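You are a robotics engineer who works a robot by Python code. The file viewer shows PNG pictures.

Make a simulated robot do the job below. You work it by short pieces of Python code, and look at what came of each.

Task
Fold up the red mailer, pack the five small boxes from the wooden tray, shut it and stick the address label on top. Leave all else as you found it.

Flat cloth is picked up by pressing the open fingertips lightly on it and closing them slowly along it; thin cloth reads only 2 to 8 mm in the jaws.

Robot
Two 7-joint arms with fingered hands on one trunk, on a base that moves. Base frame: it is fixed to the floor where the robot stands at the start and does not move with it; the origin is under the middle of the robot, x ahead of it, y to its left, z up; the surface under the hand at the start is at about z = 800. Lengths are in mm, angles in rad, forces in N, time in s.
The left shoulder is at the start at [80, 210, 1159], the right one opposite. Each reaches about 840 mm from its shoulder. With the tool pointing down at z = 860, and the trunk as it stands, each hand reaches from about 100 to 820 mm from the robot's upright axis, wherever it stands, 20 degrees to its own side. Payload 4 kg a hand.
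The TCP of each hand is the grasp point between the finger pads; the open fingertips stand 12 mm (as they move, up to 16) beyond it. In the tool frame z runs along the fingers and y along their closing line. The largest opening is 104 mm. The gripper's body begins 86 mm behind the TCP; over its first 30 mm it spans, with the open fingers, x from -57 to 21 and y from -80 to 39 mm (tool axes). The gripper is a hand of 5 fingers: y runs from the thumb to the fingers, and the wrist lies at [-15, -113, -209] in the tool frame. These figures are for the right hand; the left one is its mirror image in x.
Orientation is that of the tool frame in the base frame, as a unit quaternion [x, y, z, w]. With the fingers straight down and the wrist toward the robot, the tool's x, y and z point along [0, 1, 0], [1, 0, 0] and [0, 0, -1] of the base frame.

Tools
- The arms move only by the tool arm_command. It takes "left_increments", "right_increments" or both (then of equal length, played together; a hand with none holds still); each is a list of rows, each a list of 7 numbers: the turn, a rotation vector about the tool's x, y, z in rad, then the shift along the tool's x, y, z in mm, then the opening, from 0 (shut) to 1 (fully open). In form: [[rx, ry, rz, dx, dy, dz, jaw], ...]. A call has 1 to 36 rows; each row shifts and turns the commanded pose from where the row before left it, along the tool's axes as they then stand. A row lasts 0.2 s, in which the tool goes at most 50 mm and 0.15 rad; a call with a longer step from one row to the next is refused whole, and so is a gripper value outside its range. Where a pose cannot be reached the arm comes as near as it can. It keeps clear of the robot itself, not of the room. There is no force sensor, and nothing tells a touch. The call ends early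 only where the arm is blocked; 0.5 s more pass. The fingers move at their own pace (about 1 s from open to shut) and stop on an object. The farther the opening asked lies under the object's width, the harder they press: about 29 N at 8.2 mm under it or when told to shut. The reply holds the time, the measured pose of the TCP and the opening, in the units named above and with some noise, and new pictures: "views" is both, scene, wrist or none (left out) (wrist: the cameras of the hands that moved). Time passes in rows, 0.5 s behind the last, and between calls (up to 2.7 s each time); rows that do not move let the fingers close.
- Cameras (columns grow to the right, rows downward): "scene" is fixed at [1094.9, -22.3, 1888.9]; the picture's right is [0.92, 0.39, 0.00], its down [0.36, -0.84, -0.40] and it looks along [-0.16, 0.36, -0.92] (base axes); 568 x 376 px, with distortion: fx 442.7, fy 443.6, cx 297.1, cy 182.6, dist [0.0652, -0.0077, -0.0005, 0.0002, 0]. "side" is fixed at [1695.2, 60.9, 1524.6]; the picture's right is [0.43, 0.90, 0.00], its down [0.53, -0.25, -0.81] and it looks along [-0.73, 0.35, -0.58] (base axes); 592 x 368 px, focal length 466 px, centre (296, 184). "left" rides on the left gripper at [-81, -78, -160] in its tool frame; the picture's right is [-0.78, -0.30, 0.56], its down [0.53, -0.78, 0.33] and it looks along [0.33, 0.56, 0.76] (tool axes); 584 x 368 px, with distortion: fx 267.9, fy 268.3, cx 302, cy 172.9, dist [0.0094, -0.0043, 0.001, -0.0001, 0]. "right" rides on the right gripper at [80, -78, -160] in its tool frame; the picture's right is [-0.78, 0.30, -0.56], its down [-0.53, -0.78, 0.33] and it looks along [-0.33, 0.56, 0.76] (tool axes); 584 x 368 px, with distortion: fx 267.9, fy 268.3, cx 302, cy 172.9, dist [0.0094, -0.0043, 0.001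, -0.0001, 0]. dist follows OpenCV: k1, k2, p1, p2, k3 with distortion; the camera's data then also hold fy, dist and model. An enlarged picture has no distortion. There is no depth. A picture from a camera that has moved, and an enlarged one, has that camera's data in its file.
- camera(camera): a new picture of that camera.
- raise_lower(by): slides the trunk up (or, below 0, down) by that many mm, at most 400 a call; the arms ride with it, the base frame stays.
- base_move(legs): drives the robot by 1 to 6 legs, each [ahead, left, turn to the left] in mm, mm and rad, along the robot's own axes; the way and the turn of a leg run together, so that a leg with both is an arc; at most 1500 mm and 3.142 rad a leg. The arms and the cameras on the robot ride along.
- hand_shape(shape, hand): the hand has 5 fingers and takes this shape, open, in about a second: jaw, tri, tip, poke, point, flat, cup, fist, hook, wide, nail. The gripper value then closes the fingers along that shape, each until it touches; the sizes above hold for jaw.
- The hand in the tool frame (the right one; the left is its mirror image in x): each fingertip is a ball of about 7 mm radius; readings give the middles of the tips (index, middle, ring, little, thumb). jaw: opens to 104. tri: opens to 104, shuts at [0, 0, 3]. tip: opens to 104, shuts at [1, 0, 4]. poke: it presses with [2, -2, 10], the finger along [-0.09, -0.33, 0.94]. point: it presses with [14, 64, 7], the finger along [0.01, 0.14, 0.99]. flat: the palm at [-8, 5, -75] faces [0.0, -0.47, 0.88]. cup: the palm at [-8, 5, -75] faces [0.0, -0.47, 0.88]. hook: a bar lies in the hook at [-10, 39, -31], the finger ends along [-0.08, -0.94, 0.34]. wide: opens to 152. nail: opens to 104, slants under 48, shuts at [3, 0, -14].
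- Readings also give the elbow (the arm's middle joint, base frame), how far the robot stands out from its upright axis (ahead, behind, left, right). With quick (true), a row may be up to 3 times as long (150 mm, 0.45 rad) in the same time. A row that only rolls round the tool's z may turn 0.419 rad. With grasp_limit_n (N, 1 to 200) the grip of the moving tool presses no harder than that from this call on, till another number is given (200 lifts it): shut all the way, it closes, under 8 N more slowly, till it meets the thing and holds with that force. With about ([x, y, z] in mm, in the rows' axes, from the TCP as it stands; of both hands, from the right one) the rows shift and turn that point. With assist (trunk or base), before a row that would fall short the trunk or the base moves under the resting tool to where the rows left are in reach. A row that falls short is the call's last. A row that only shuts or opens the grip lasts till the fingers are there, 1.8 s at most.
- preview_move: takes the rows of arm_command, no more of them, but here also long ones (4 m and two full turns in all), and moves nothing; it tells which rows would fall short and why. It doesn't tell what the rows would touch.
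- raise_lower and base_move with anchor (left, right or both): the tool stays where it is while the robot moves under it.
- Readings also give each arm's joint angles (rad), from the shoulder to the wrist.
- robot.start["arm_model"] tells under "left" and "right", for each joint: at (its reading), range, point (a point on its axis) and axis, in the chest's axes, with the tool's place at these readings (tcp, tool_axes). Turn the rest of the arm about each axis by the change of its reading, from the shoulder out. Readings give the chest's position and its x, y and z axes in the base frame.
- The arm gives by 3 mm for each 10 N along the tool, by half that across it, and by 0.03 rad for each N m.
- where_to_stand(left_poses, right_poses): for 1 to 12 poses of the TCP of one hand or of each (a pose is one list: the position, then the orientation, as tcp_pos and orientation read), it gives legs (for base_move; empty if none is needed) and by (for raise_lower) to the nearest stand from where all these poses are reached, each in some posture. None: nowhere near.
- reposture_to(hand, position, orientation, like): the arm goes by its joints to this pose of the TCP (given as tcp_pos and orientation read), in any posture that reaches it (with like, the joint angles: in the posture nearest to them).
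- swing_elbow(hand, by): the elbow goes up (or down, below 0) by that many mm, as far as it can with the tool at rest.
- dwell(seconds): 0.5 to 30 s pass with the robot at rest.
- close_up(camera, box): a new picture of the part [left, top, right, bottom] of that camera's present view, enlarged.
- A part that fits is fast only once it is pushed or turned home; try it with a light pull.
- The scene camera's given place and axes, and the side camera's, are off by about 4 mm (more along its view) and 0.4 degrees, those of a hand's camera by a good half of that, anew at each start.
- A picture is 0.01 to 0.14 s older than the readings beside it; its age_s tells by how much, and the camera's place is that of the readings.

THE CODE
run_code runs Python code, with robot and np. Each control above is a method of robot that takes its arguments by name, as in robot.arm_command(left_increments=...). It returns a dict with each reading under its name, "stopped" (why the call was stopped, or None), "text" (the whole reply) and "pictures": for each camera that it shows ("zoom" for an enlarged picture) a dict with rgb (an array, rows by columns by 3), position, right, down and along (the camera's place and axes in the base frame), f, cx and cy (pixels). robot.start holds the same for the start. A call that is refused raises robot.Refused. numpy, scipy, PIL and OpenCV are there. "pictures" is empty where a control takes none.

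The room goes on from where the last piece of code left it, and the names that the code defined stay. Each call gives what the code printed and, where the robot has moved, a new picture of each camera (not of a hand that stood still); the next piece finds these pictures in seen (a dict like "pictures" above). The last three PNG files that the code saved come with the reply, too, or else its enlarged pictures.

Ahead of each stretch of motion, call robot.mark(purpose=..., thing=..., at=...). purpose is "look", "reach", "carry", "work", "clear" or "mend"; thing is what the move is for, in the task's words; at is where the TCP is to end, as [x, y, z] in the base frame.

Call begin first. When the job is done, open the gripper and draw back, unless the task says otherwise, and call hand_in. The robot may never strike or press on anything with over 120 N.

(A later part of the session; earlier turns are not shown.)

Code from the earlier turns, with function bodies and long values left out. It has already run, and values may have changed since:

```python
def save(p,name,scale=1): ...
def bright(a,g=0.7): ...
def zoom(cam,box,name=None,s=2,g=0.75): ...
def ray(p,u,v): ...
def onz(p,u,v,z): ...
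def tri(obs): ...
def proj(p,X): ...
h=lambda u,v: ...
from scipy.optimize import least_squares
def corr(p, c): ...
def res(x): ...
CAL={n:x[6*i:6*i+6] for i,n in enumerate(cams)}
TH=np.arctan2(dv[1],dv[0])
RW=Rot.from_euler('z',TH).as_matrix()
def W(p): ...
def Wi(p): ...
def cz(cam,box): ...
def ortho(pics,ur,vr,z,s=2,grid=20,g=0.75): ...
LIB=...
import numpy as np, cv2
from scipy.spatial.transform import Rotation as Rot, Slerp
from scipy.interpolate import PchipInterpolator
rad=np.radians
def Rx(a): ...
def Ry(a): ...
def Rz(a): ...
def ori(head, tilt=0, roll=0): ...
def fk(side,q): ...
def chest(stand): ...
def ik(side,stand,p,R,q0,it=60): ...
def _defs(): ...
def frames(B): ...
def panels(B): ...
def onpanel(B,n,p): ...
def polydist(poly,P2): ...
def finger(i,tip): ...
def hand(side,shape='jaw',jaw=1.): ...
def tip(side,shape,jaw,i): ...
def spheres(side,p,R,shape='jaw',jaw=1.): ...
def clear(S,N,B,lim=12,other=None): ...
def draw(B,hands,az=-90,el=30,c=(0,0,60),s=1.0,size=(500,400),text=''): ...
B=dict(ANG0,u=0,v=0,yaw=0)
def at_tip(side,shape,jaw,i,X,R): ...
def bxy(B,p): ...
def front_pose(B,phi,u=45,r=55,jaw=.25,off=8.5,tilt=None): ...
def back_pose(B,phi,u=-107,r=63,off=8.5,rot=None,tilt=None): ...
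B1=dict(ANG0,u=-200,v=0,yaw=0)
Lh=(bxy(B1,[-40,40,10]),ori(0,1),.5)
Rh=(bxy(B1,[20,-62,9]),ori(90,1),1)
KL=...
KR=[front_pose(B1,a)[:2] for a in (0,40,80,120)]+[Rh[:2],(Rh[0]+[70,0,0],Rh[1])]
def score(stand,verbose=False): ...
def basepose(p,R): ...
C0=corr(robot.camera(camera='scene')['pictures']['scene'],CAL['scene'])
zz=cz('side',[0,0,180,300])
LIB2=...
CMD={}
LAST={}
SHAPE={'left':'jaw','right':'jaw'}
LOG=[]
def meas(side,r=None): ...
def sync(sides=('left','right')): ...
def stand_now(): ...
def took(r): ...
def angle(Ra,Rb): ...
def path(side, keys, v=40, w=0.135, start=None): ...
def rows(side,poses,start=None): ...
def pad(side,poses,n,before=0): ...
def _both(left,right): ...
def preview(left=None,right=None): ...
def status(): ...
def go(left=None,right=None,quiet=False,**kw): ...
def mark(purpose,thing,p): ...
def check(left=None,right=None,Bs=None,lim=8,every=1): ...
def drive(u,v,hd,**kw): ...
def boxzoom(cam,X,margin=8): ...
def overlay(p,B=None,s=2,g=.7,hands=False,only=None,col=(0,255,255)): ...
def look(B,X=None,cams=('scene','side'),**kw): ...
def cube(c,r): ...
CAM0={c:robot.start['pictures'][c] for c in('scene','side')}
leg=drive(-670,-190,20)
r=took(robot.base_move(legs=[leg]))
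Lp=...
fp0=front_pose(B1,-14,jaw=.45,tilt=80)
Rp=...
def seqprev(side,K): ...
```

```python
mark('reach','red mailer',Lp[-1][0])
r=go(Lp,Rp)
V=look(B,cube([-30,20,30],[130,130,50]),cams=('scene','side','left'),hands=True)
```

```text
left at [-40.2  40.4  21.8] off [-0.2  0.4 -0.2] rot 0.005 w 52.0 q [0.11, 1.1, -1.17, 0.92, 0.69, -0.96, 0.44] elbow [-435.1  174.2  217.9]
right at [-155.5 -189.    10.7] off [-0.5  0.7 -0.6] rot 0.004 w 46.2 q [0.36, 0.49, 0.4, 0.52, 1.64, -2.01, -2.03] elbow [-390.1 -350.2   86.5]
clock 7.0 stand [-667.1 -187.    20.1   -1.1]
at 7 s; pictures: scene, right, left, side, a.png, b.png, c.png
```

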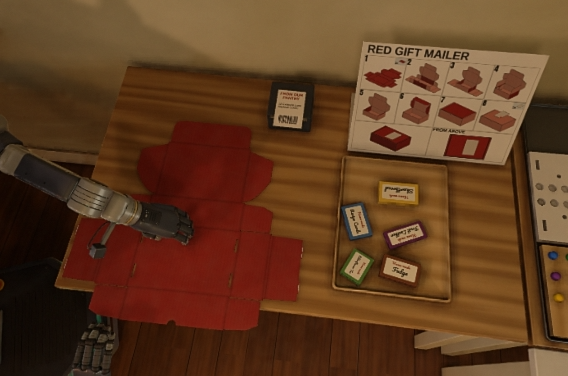

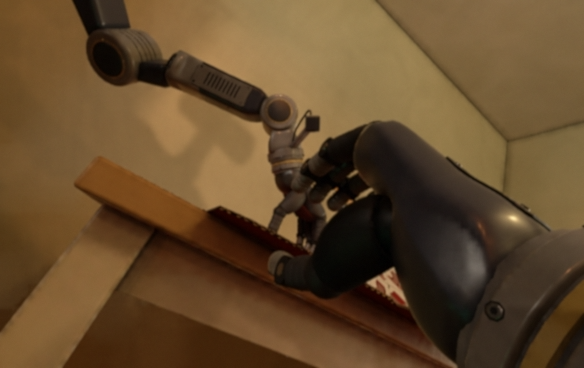

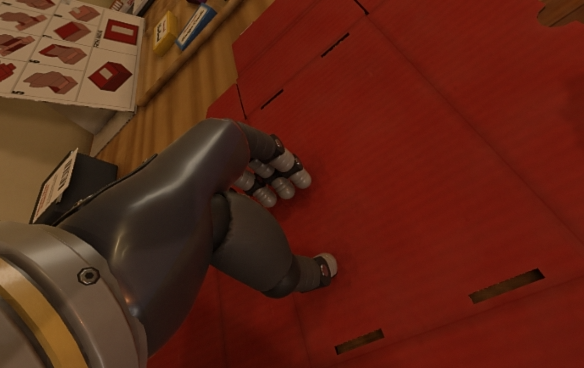

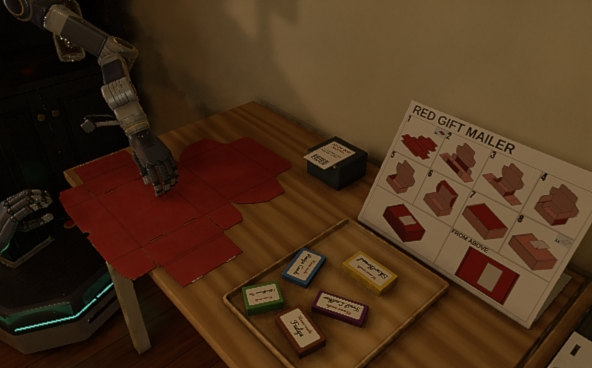

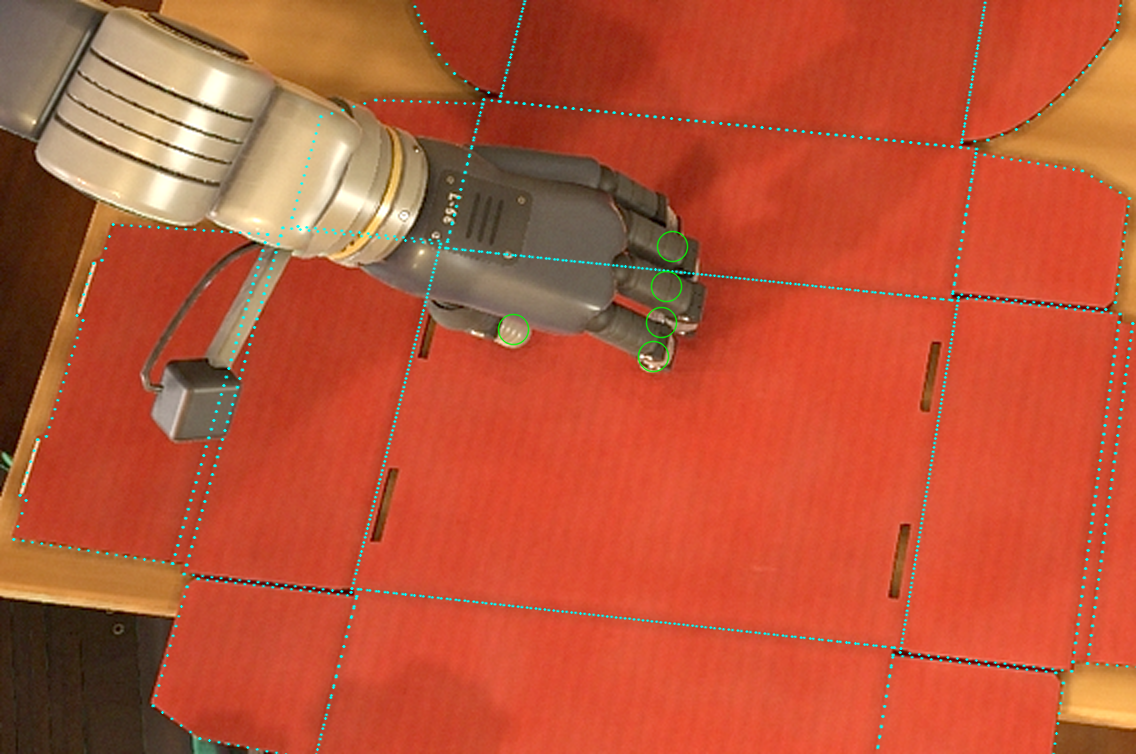

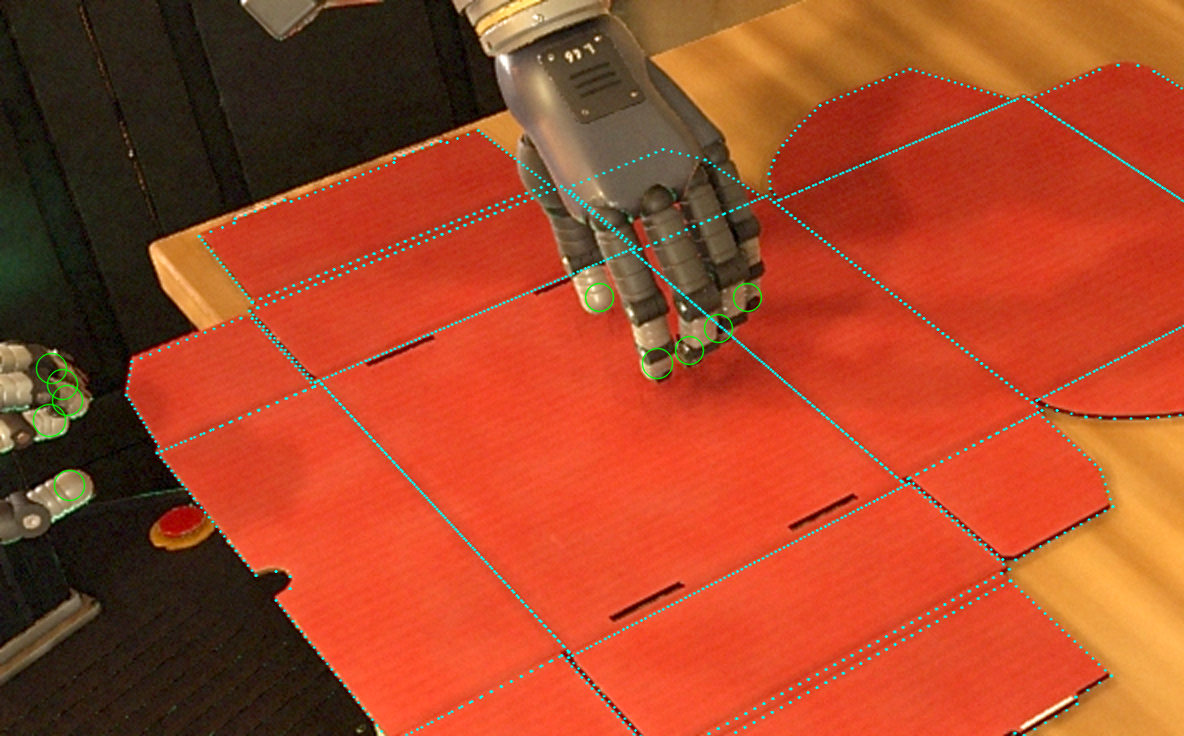

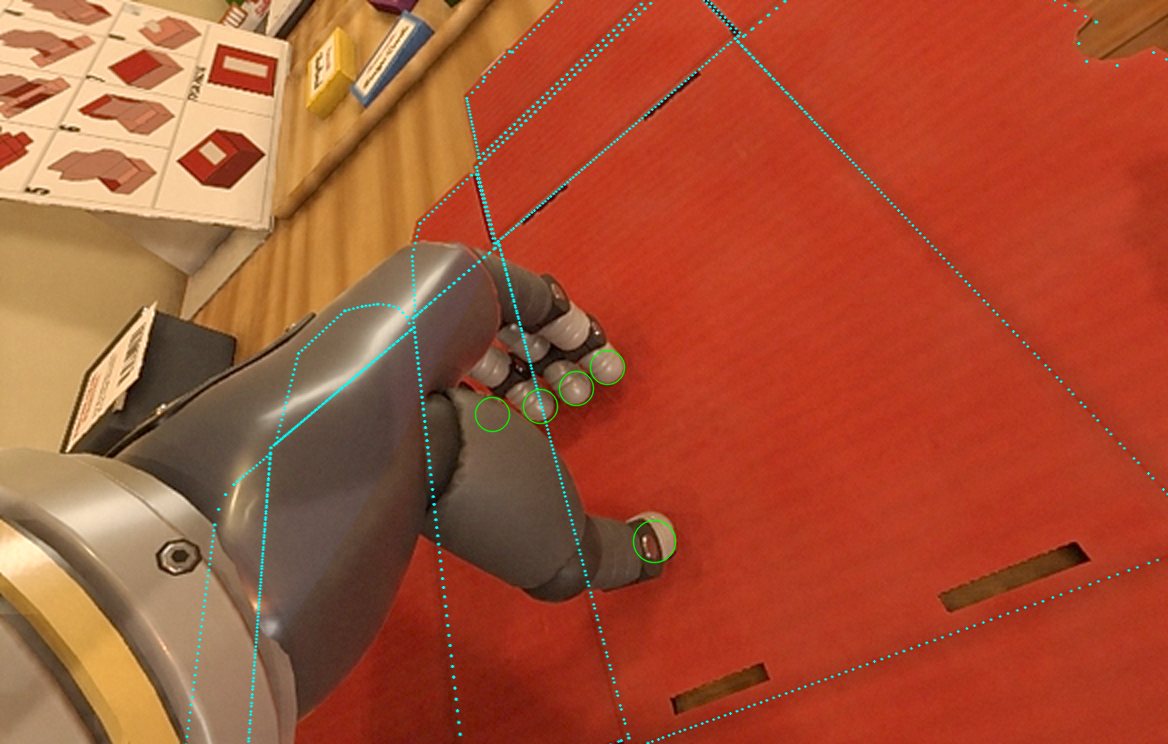

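```python
print(LAST['left_fingertips'],LAST['right_fingertips'])
LIB=LIB.replace("cap([30,-78,-160],[80,-78,-160],12,22,'cam',4)","cap([20,-92,-182],[70,-90,-177],10,10,'cam',6); cap([86,-88,-174],[87,-88,-174],24,24,'cam',2)"); exec(LIB); open('lib.py','w').write(LIB)
Rl=ori(0,1)
p1=path('left',[(np.array([-40,40,11.]),Rl,.5,6)]); p1+= [p1[-1]]
p2=path('left',[(np.array([-50,40,11.]),Rl,.5,10),(np.array([-228,40,11.]),Rl,.5,22),(np.array([-240,40,11.]),Rl,.5,10)],start=p1[-1])
check(p1+p2,None,B,lim=0,every=4); preview(p1+p2)
mark('carry','red mailer',p2[-1][0])
r=go(p1+p2); print(LAST['left_fingertips'])
B=dict(B,u=-200)
V=look(B,cams=('scene','side','right'),hands=True)
```

```text
[[-5.9, 33.2, 3.5], [10.6, 33.4, 4.0], [26.8, 33.3, -0.3], [42.9, 35.5, -11.5], [0.5, -34.5, 3.5]] [[5.9, 28.9, 4.2], [-10.9, 30.0, 3.6], [-26.5, 31.1, 0.3], [-42.3, 33.3, -11.8], [0.3, -31.0, 3.0]]
4 left [-63.4  40.   11. ] {'base': (-2.4, 'middletip')}
8 left [-154.1   40.    11. ] {'base': (-2.4, 'middletip'), 'sL': (-2.1, 'thumbtip')}
12 left [-231.1   40.    11. ] {'sL': (-2.4, 'middletip'), 'pL': (-1.0, 'middletip'), 'iL': (-2.1, 'thumbtip')}
14 rows: every row is in reach
left at [-238.3   37.9   14.7] off [ 1.7 -2.1  3.7] rot 0.004 w 52.6 q [0.74, 0.74, -1.5, 1.83, 0.38, -1.26, 0.62] elbow [-588.4  229.8  138.7]
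right at [-155.  -189.2   10.9] off [ 0.   0.5 -0.4] rot 0.005 w 46.2 q [0.36, 0.49, 0.4, 0.51, 1.64, -2.01, -2.03] elbow [-390.1 -350.2   86.5]
clock 10.2 stand [-667.1 -186.9   20.1   -1.3]
[[-5.9, 33.2, 3.5], [10.6, 33.4, 4.0], [26.8, 33.3, -0.3], [42.9, 35.5, -11.5], [1.1, -34.4, 2.8]]
at 10 s; pictures: scene, left, side, a.png, b.png, c.png
```

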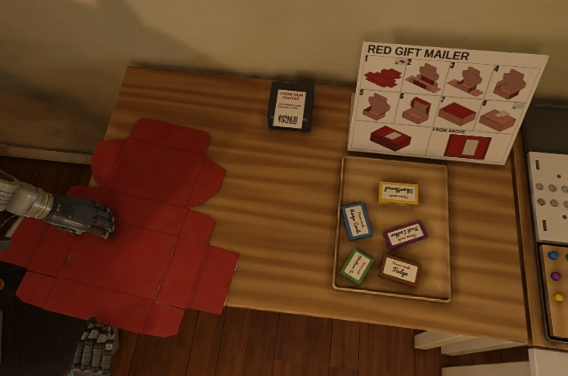

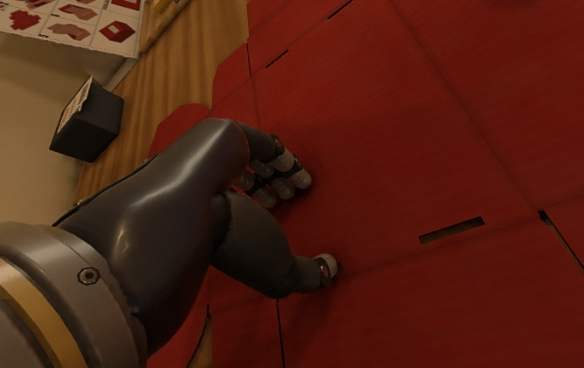

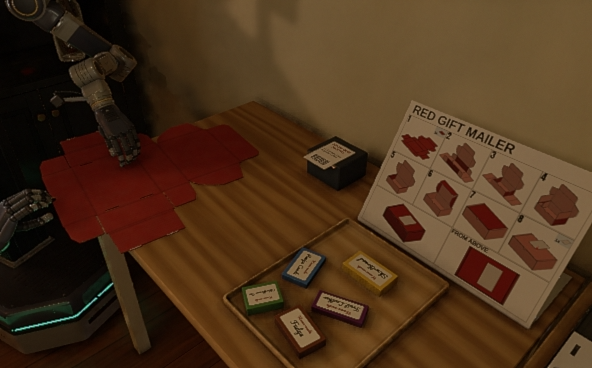

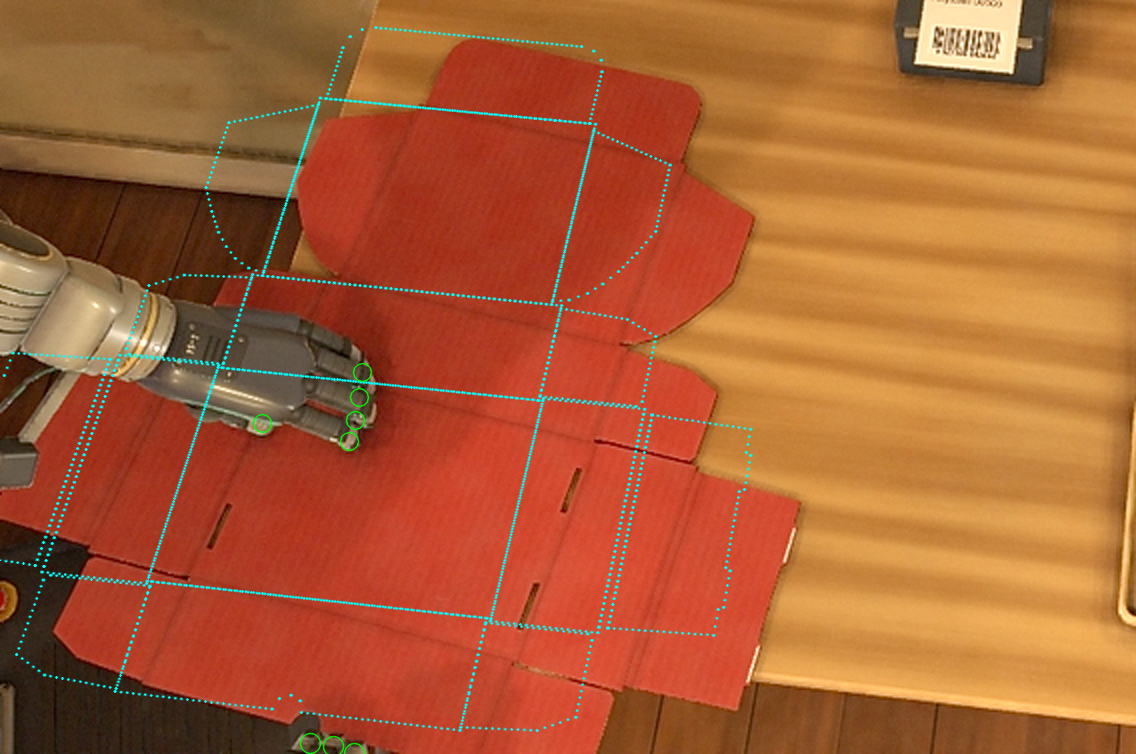

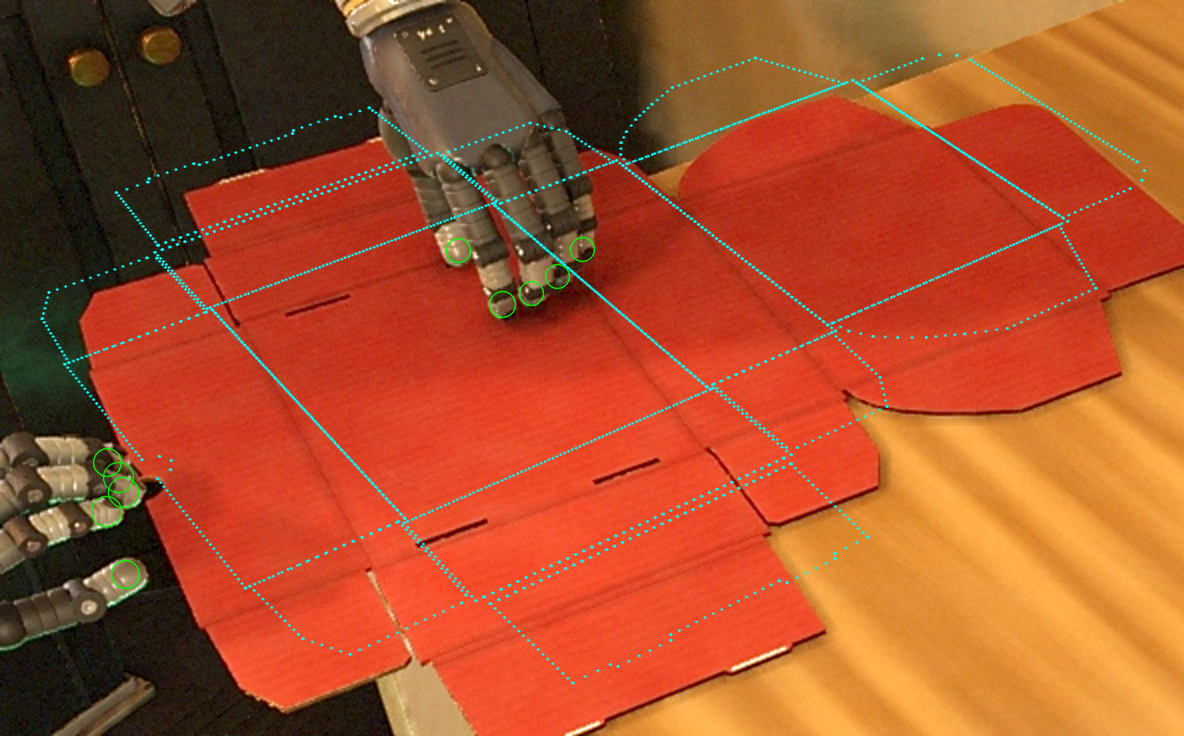

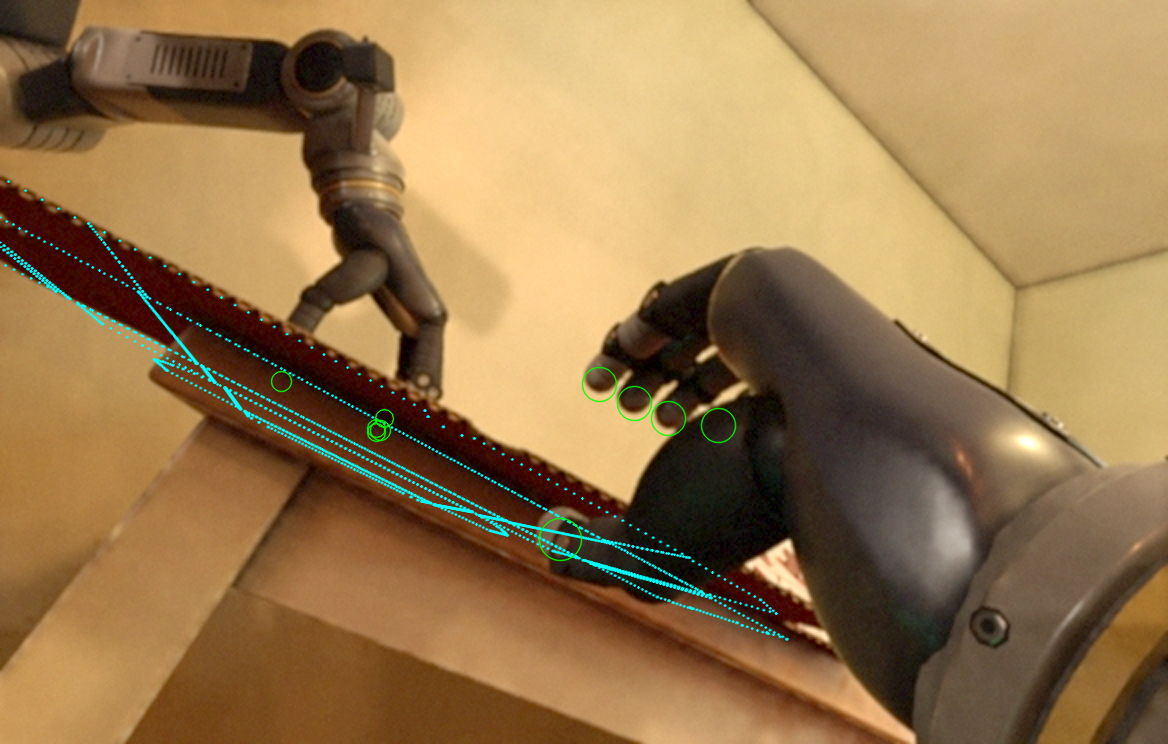

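```python
def fit(B,free,obs,prior=0.003):
    # obs: (pic, panel, (u,v) on the flat blank, (px,py) in the doubled picture)
    def f(x):
        Bx=dict(B,**dict(zip(free,x))); T=frames(Bx); o=[]
        for p,n,q,uv in obs:
            R,t=T[n]; X=R@np.array([q[0],q[1],q[2] if len(q)>2 else 0])+t; z=(W(X)-p['position'])@p['along']
            o+=list((proj(p,W(X))[0]-h(*uv))*z/p['f'])
        return np.r_[o,prior*(x-np.array([B.get(k,0) for k in free]))]
    s=least_squares(f,np.array([B.get(k,0) for k in free],float),loss='soft_l1',f_scale=2)
    print({k:round(v,1) for k,v in zip(free,s.x.tolist())},'res mm',np.hypot(*s.fun[:2*len(obs)].reshape(-1,2).T))
    return dict(B,**dict(zip(free,s.x.tolist())))
a,b=V['scene'],V['side']
B=fit(B,['u','v','yaw'],[(a,'iR',(284,76,1.5),(800,502)),(a,'iR',(284,-76,1.5),(738,709)),(a,'wR',(182,287,1.5),(754,216)),(a,'wL',(-182,287,1.5),(327,119)),(a,'eFL',(-199.5,-141,1.5),(53,631)),(a,'base',(122.3,83,1.5),(595,440)),(a,'base',(-122.3,-83,1.5),(189,578)),
 (b,'iR',(284,76,1.5),(824,630)),(b,'wR',(182,287,1.5),(1120,373)),(b,'base',(122.3,83,1.5),(708,449))])
print(Wi(onz(a,*h(754,683),800)),Wi(onz(a,*h(1130,716),800)),Wi(onz(a,*h(378,0),800)),Wi(onz(a,*h(290,270),800)))
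save(overlay(a,B),'a.png')
```

```text
{'u': -161.5, 'v': -11.3, 'yaw': -7.9} res mm [0.7 1.8 0.7 0.3 0.6 0.8 1.  0.9 1.5 1.2]
[ 118.  -105.4    0. ] [380.  -99.8   0. ] [-293.4  415.3    0. ] [-294.9  165.5    0. ]
at 10 s; pictures: a.png
```

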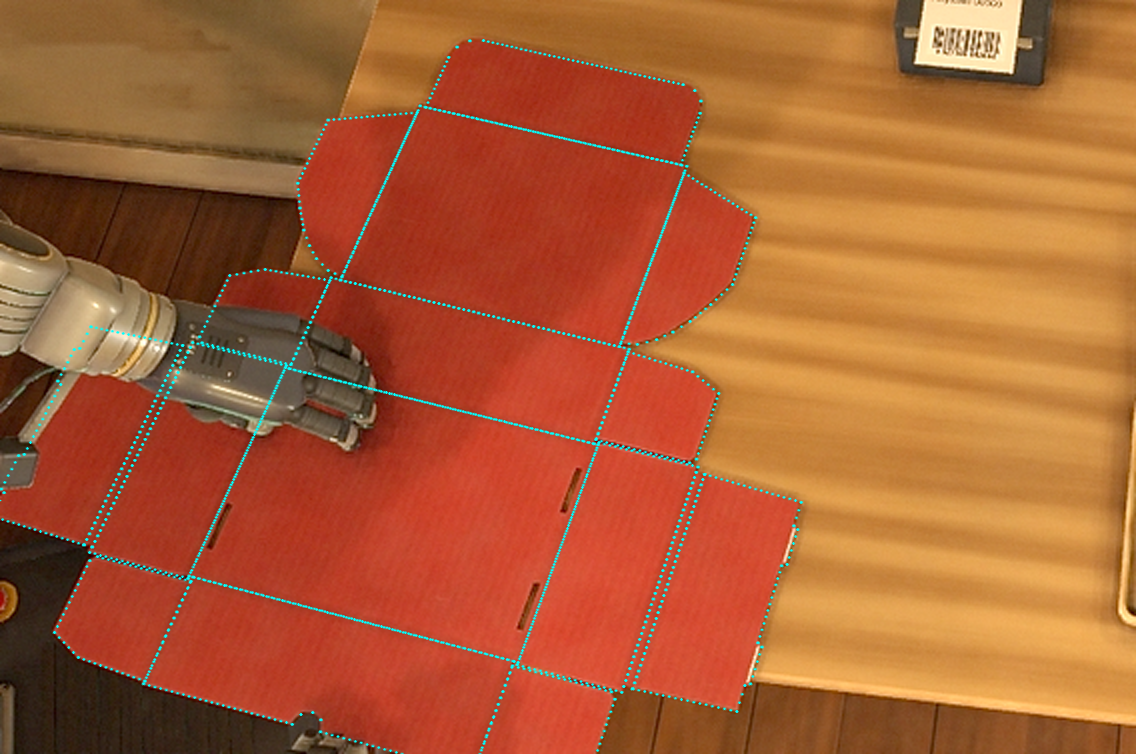

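```python
g=bxy(B,[40,-135,0]); Rg=ori(90+B['yaw'],84); g[2]=3.2
Rp=path('right',[(g+[-6,-30,3],Rg,.45,20),(g,Rg,.4,15)])
Lp=path('left',[(np.array([-238,39,30.]),Rl,.5,10),(np.array([-230,40,32.]),Rl,.5,10)])
check(Lp,Rp,B,lim=6); preview(Lp,Rp)
Bt=dict(B,u=-193,v=0,yaw=3)
g2=bxy(Bt,[40,-135,0]); g2[2]=3.2; Rg2=ori(90+Bt['yaw'],84)
seqprev('right',[(g,Rg),(g2,Rg2)]+[front_pose(Bt,a,u=40) for a in (10,30,60,90,110)])
mark('reach','front wall of the red mailer',g)
r=go(Lp,Rp)
r=go(None,[(g,Rg,0.)],grasp_limit_n=25); print(LAST['right_fingertips'])
V=look(B,cube(g+[0,40,20],[110,90,40]),cams=('scene','side','right'),hands=True)
```

```text
4 rows: every row is in reach
right ['every row is in reach']
left at [-229.4   39.3   34.8] off [ 0.6 -0.7  2.8] rot 0.005 w 52.0 q [0.67, 0.79, -1.42, 1.82, 0.44, -1.31, 0.62] elbow [-572.8  229.8  146.2]
right at [-139.9 -150.9    3. ] off [ 0.5 -0.4 -0.2] rot 0.007 w 41.9 q [0.22, 0.46, 0.47, 0.47, 1.76, -1.89, -2.16] elbow [-404.7 -329.8   80.4]
clock 11.6 stand [-667.1 -186.9   20.1   -1.3]
left at [-229.5   39.3   34.6] off [ 0.5 -0.7  2.6] rot 0.004 w 52.0 q [0.67, 0.79, -1.42, 1.82, 0.44, -1.31, 0.62] elbow [-572.8  229.8  146.2]
right at [-140.1 -150.8    3.1] off [ 0.3 -0.4 -0.1] rot 0.003 w 0.0 q [0.22, 0.46, 0.47, 0.47, 1.76, -1.89, -2.16] elbow [-401.7 -327.9   83.8]
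clock 13.9 stand [-667.1 -186.9   20.1   -1.3]
[[4.3, 3.3, 4.0], [-12.5, 4.1, 2.1], [-27.9, 2.4, 1.1], [-43.4, 1.1, -12.0], [0.4, -9.6, 2.6]]
at 14 s; pictures: scene, right, left, side, a.png, b.png, c.png
```

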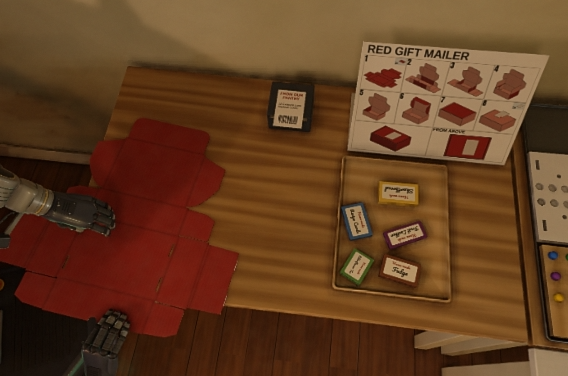

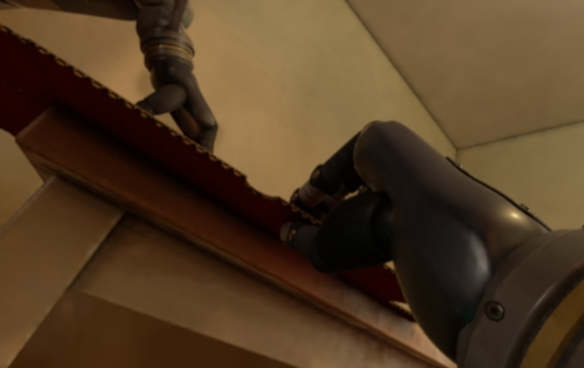

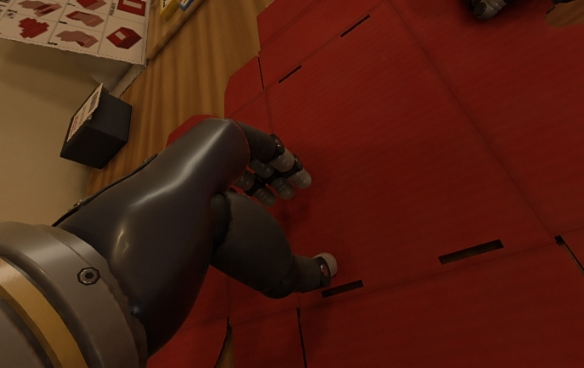

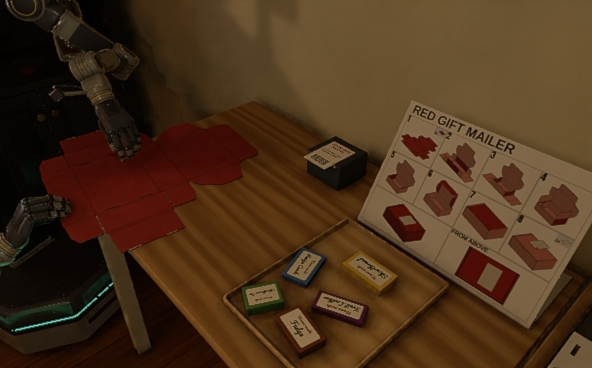

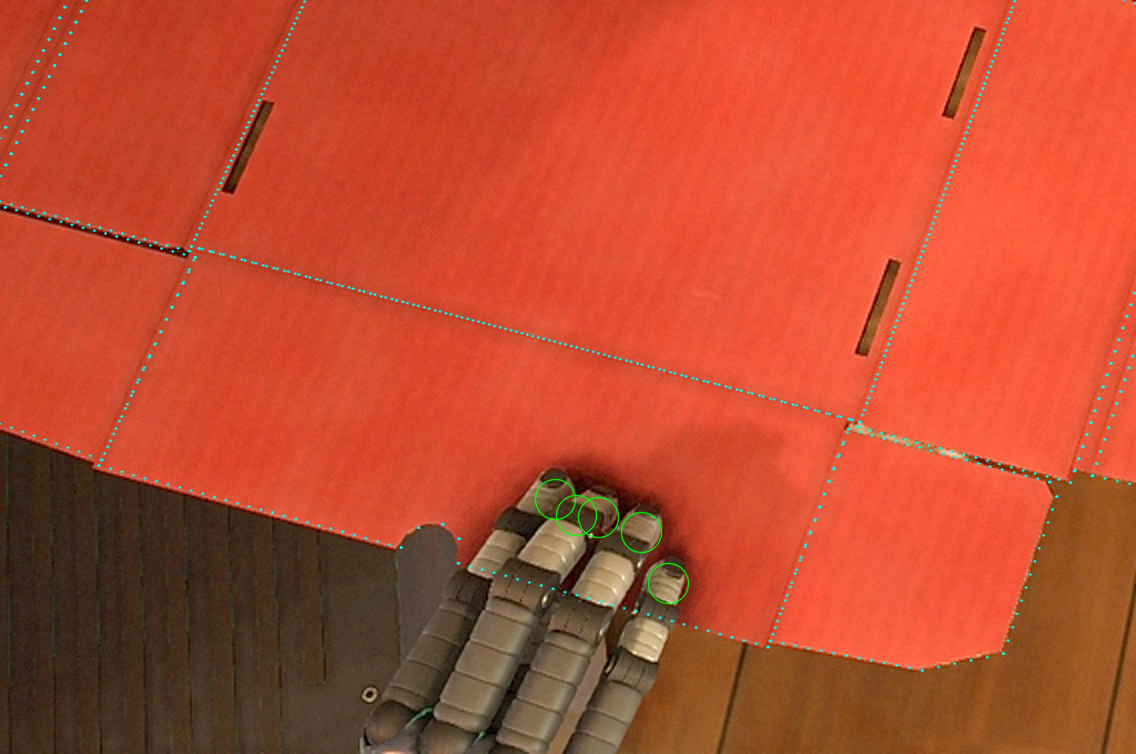

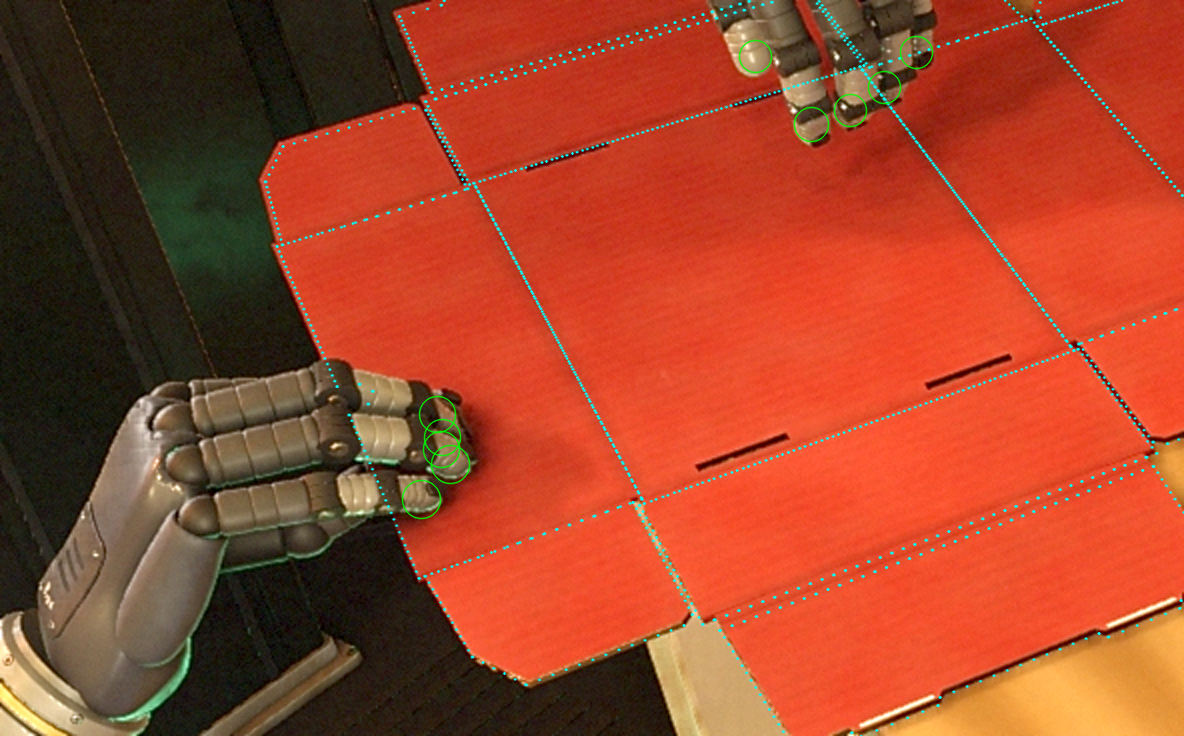

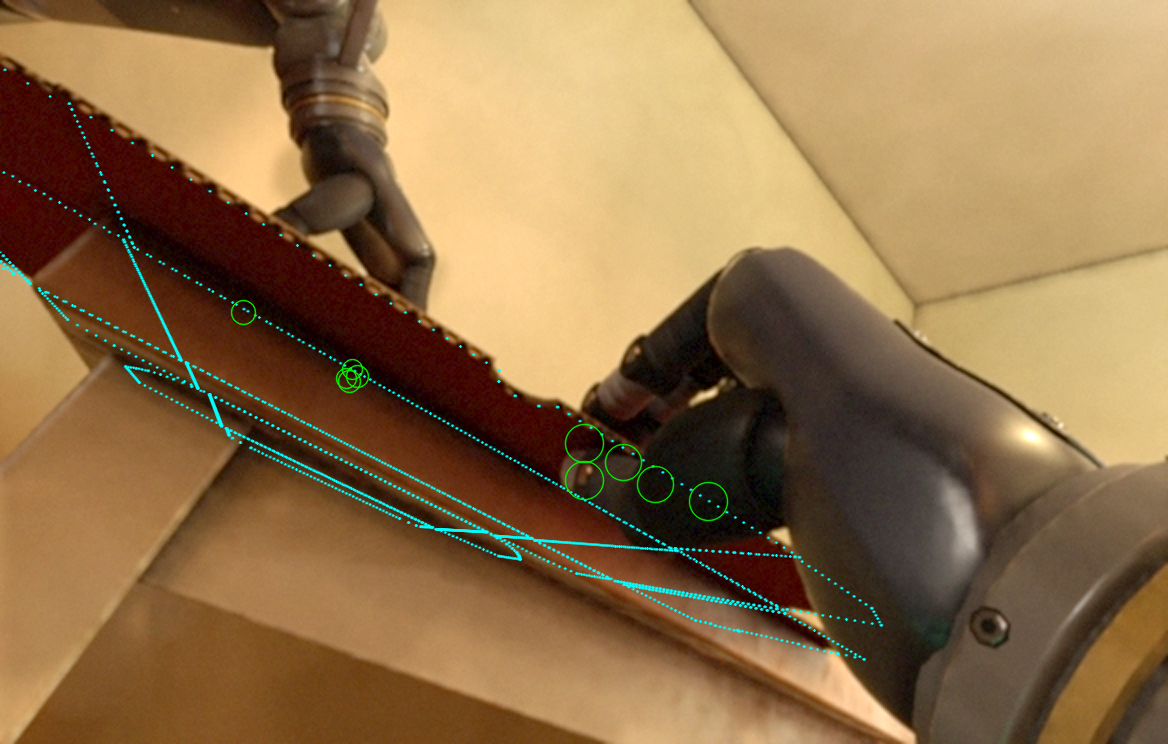

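```python
def cmdoff(side):
    r=robot.preview_move(**{side+'_increments':[[0,0,0,0,0,0,CMD[side][2]]]}); T=Wi(np.array([v for k,v in r.items() if 'fingertips at the last' in k][0]))
    F=np.array(LAST[side+'_fingertips']); p,R=meas(side)
    print(side,'preview-CMD',(T-(CMD[side][0]+F@CMD[side][1].T)).mean(0),'preview-measured',(T-(p+F@R.T)).mean(0))
cmdoff('left'); cmdoff('right')
g2[2]=4.5
Rp=path('right',[(g2,ori(90+Bt['yaw']+1,84),0.)],v=6,w=.04)
mark('carry','red mailer',g2)
r=go(None,Rp); print(LAST['right_fingertips'])
B=Bt
V=look(B,cams=('scene','side'),hands=True)
```

```text
left preview-CMD [ 0.7 -1.   1.2] preview-measured [ 0.2 -0.3 -1.4]
right preview-CMD [-1.7  0.2  0.5] preview-measured [-2.   0.5  0.6]
left at [-229.5   39.2   34.6] off [ 0.5 -0.8  2.6] rot 0.005 w 52.0 q [0.68, 0.79, -1.42, 1.82, 0.44, -1.31, 0.62] elbow [-572.8  229.8  146.2]
right at [-147.5 -133.4    3.8] off [-1.6 -0.7 -0.7] rot 0.006 w 0.0 q [0.32, 0.7, 0.34, 0.08, 1.6, -2.0, -2.28] elbow [-341.3 -344.9  120.1]
clock 15.6 stand [-667.1 -186.9   20.1   -1.3]
[[4.3, 3.3, 4.0], [-10.9, 4.0, 3.1], [-27.4, 3.8, 1.1], [-43.4, 1.1, -12.0], [0.4, -9.6, 2.6]]
at 16 s; pictures: scene, right, side, a.png, b.png
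```

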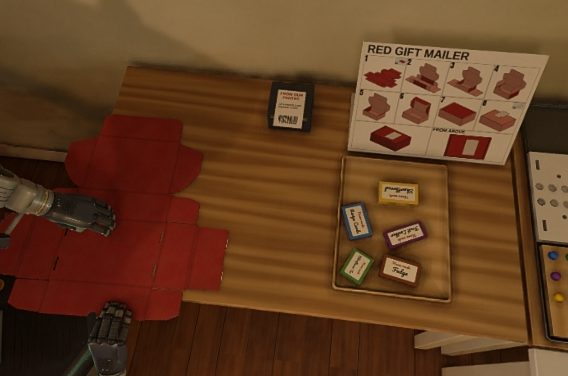

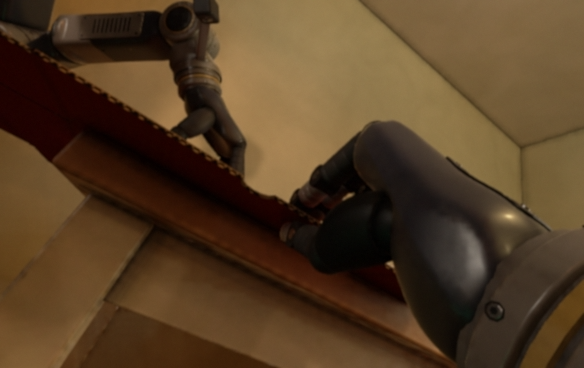

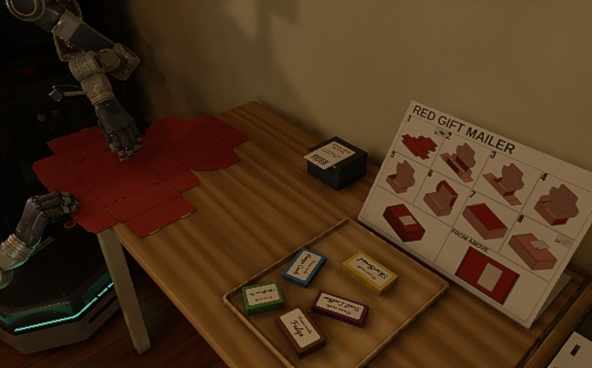

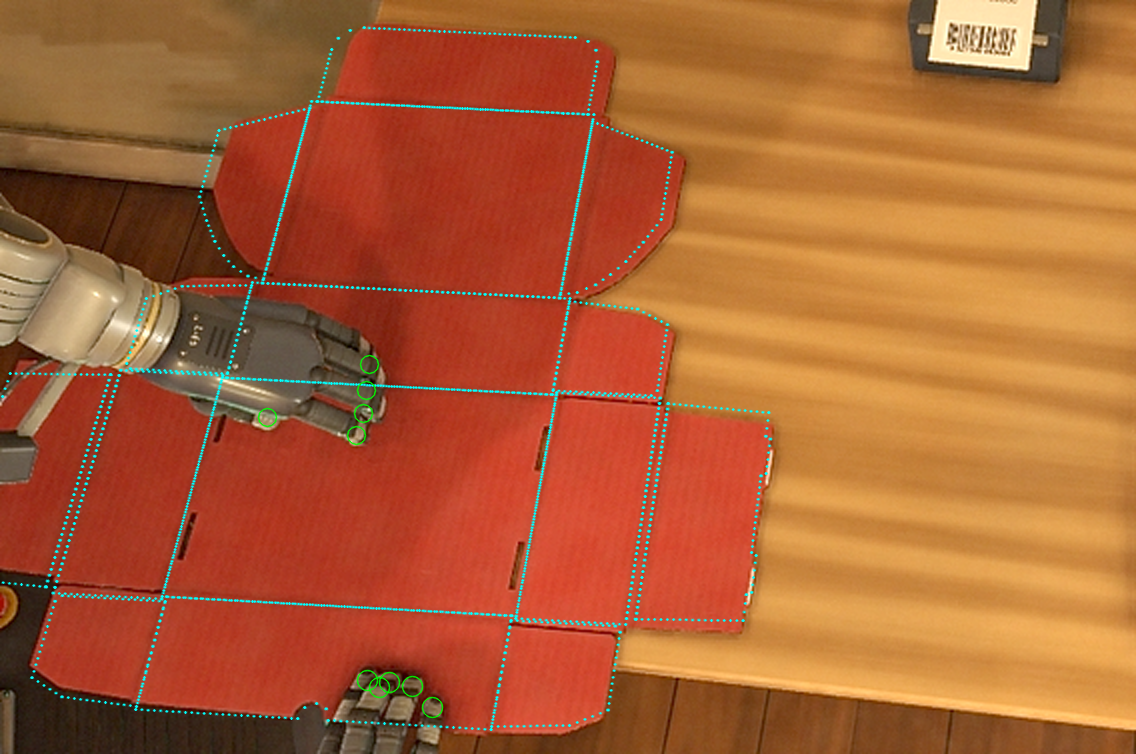

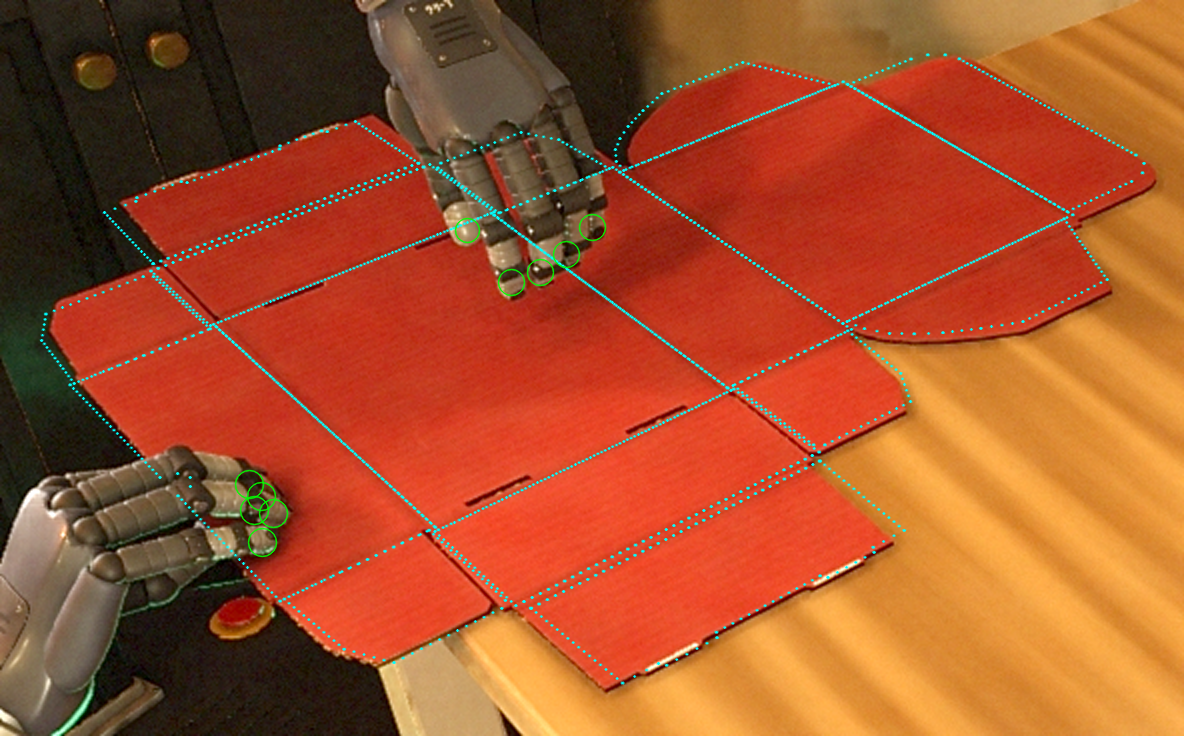

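```python
a,b=V['scene'],V['side']
B=fit(B,['u','v','yaw'],[(a,'iR',(284,76,1.5),(773,421)),(a,'iR',(284,-76,1.5),(742,632)),(a,'wR',(182,287,1.5),(685,158)),(a,'wL',(-182,287,1.5),(234,124)),(a,'eFL',(-199.5,-141,1.5),(30,658)),(a,'base',(122.3,83,1.5),(561,397)),(a,'base',(-122.3,-83,1.5),(165,594)),
 (b,'iR',(284,76,1.5),(892,541)),(b,'wR',(182,287,1.5),(1110,290)),(b,'base',(122.3,83,1.5),(732,392))])
print(onpanel(B,'B',(-122.3,145,0)))
```

```text
{'u': -190.3, 'v': 0.4, 'yaw': 1.2} res mm [1.8 0.8 0.1 0.8 6.  2.3 1.5 1.2 1.4 1.5]
[-315.5  142.9    1.5]
at 16 s; pictures: none, as the robot has not moved
```

```python
p,R,_=CMD['right']
Rp=path('right',[(p+[-9,0,-.5],R,0.)],v=5); B['u']-=9
sync(['left'])
Lp=pad('left',path('left',[(np.array([-230,40,10.5]),Rl,.5)],v=8),6,before=2)
mark('carry','red mailer',Rp[-1][0])
r=go(Lp,Rp)
def fpose(phi,**k):
    p,R,j=front_pose(B,phi,u=40,r=56,**k); return p,R,j
keys=[fpose(0,jaw=.22,tilt=80)+(6,)]+[fpose(a,jaw=.22)+(12,) for a in (15,30,45,60,75,90,106)]
Rp=path('right',keys,w=.12); Rp+=[Rp[-1]]
preview(None,Rp)
mark('work','front wall of the red mailer',Rp[-1][0])
r=go(None,Rp)
V=look(dict(B,F=106),cube([-200,-20,40],[210,120,50]),cams=('scene','side','right'),hands=True)
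```

```text
left at [-230.3   40.2   14.6] off [-0.3  0.2  4.1] rot 0.01 w 52.0 q [0.7, 0.75, -1.45, 1.79, 0.42, -1.25, 0.6] elbow [-579.8  221.7  139.4]
right at [-155.4 -131.6    4.4] off [-0.4  1.1  0.4] rot 0.01 w 0.0 q [0.3, 0.64, 0.36, 0.18, 1.62, -2.0, -2.24] elbow [-355.6 -341.5  105.9]
clock 17.3 stand [-667.1 -186.9   20.1    0.6]
13 rows: every row is in reach
left at [-229.4   41.6   16.8] off [0.6 1.6 6.3] rot 0.002 w 50.1 q [0.7, 0.75, -1.45, 1.79, 0.41, -1.25, 0.6] elbow [-580.9  226.3  138.5]
right at [-158.8  -54.5   65.5] off [-0.6 -0.5  2. ] rot 0.001 w 23.0 q [-0.05, 0.59, 0.02, 1.46, 0.73, -1.66, -0.98] elbow [-383.1 -293.5  100.7]
clock 20.4 stand [-667.1 -186.9   20.1    0.5]
at 20 s; pictures: scene, right, left, side, a.png, b.png, c.png
```

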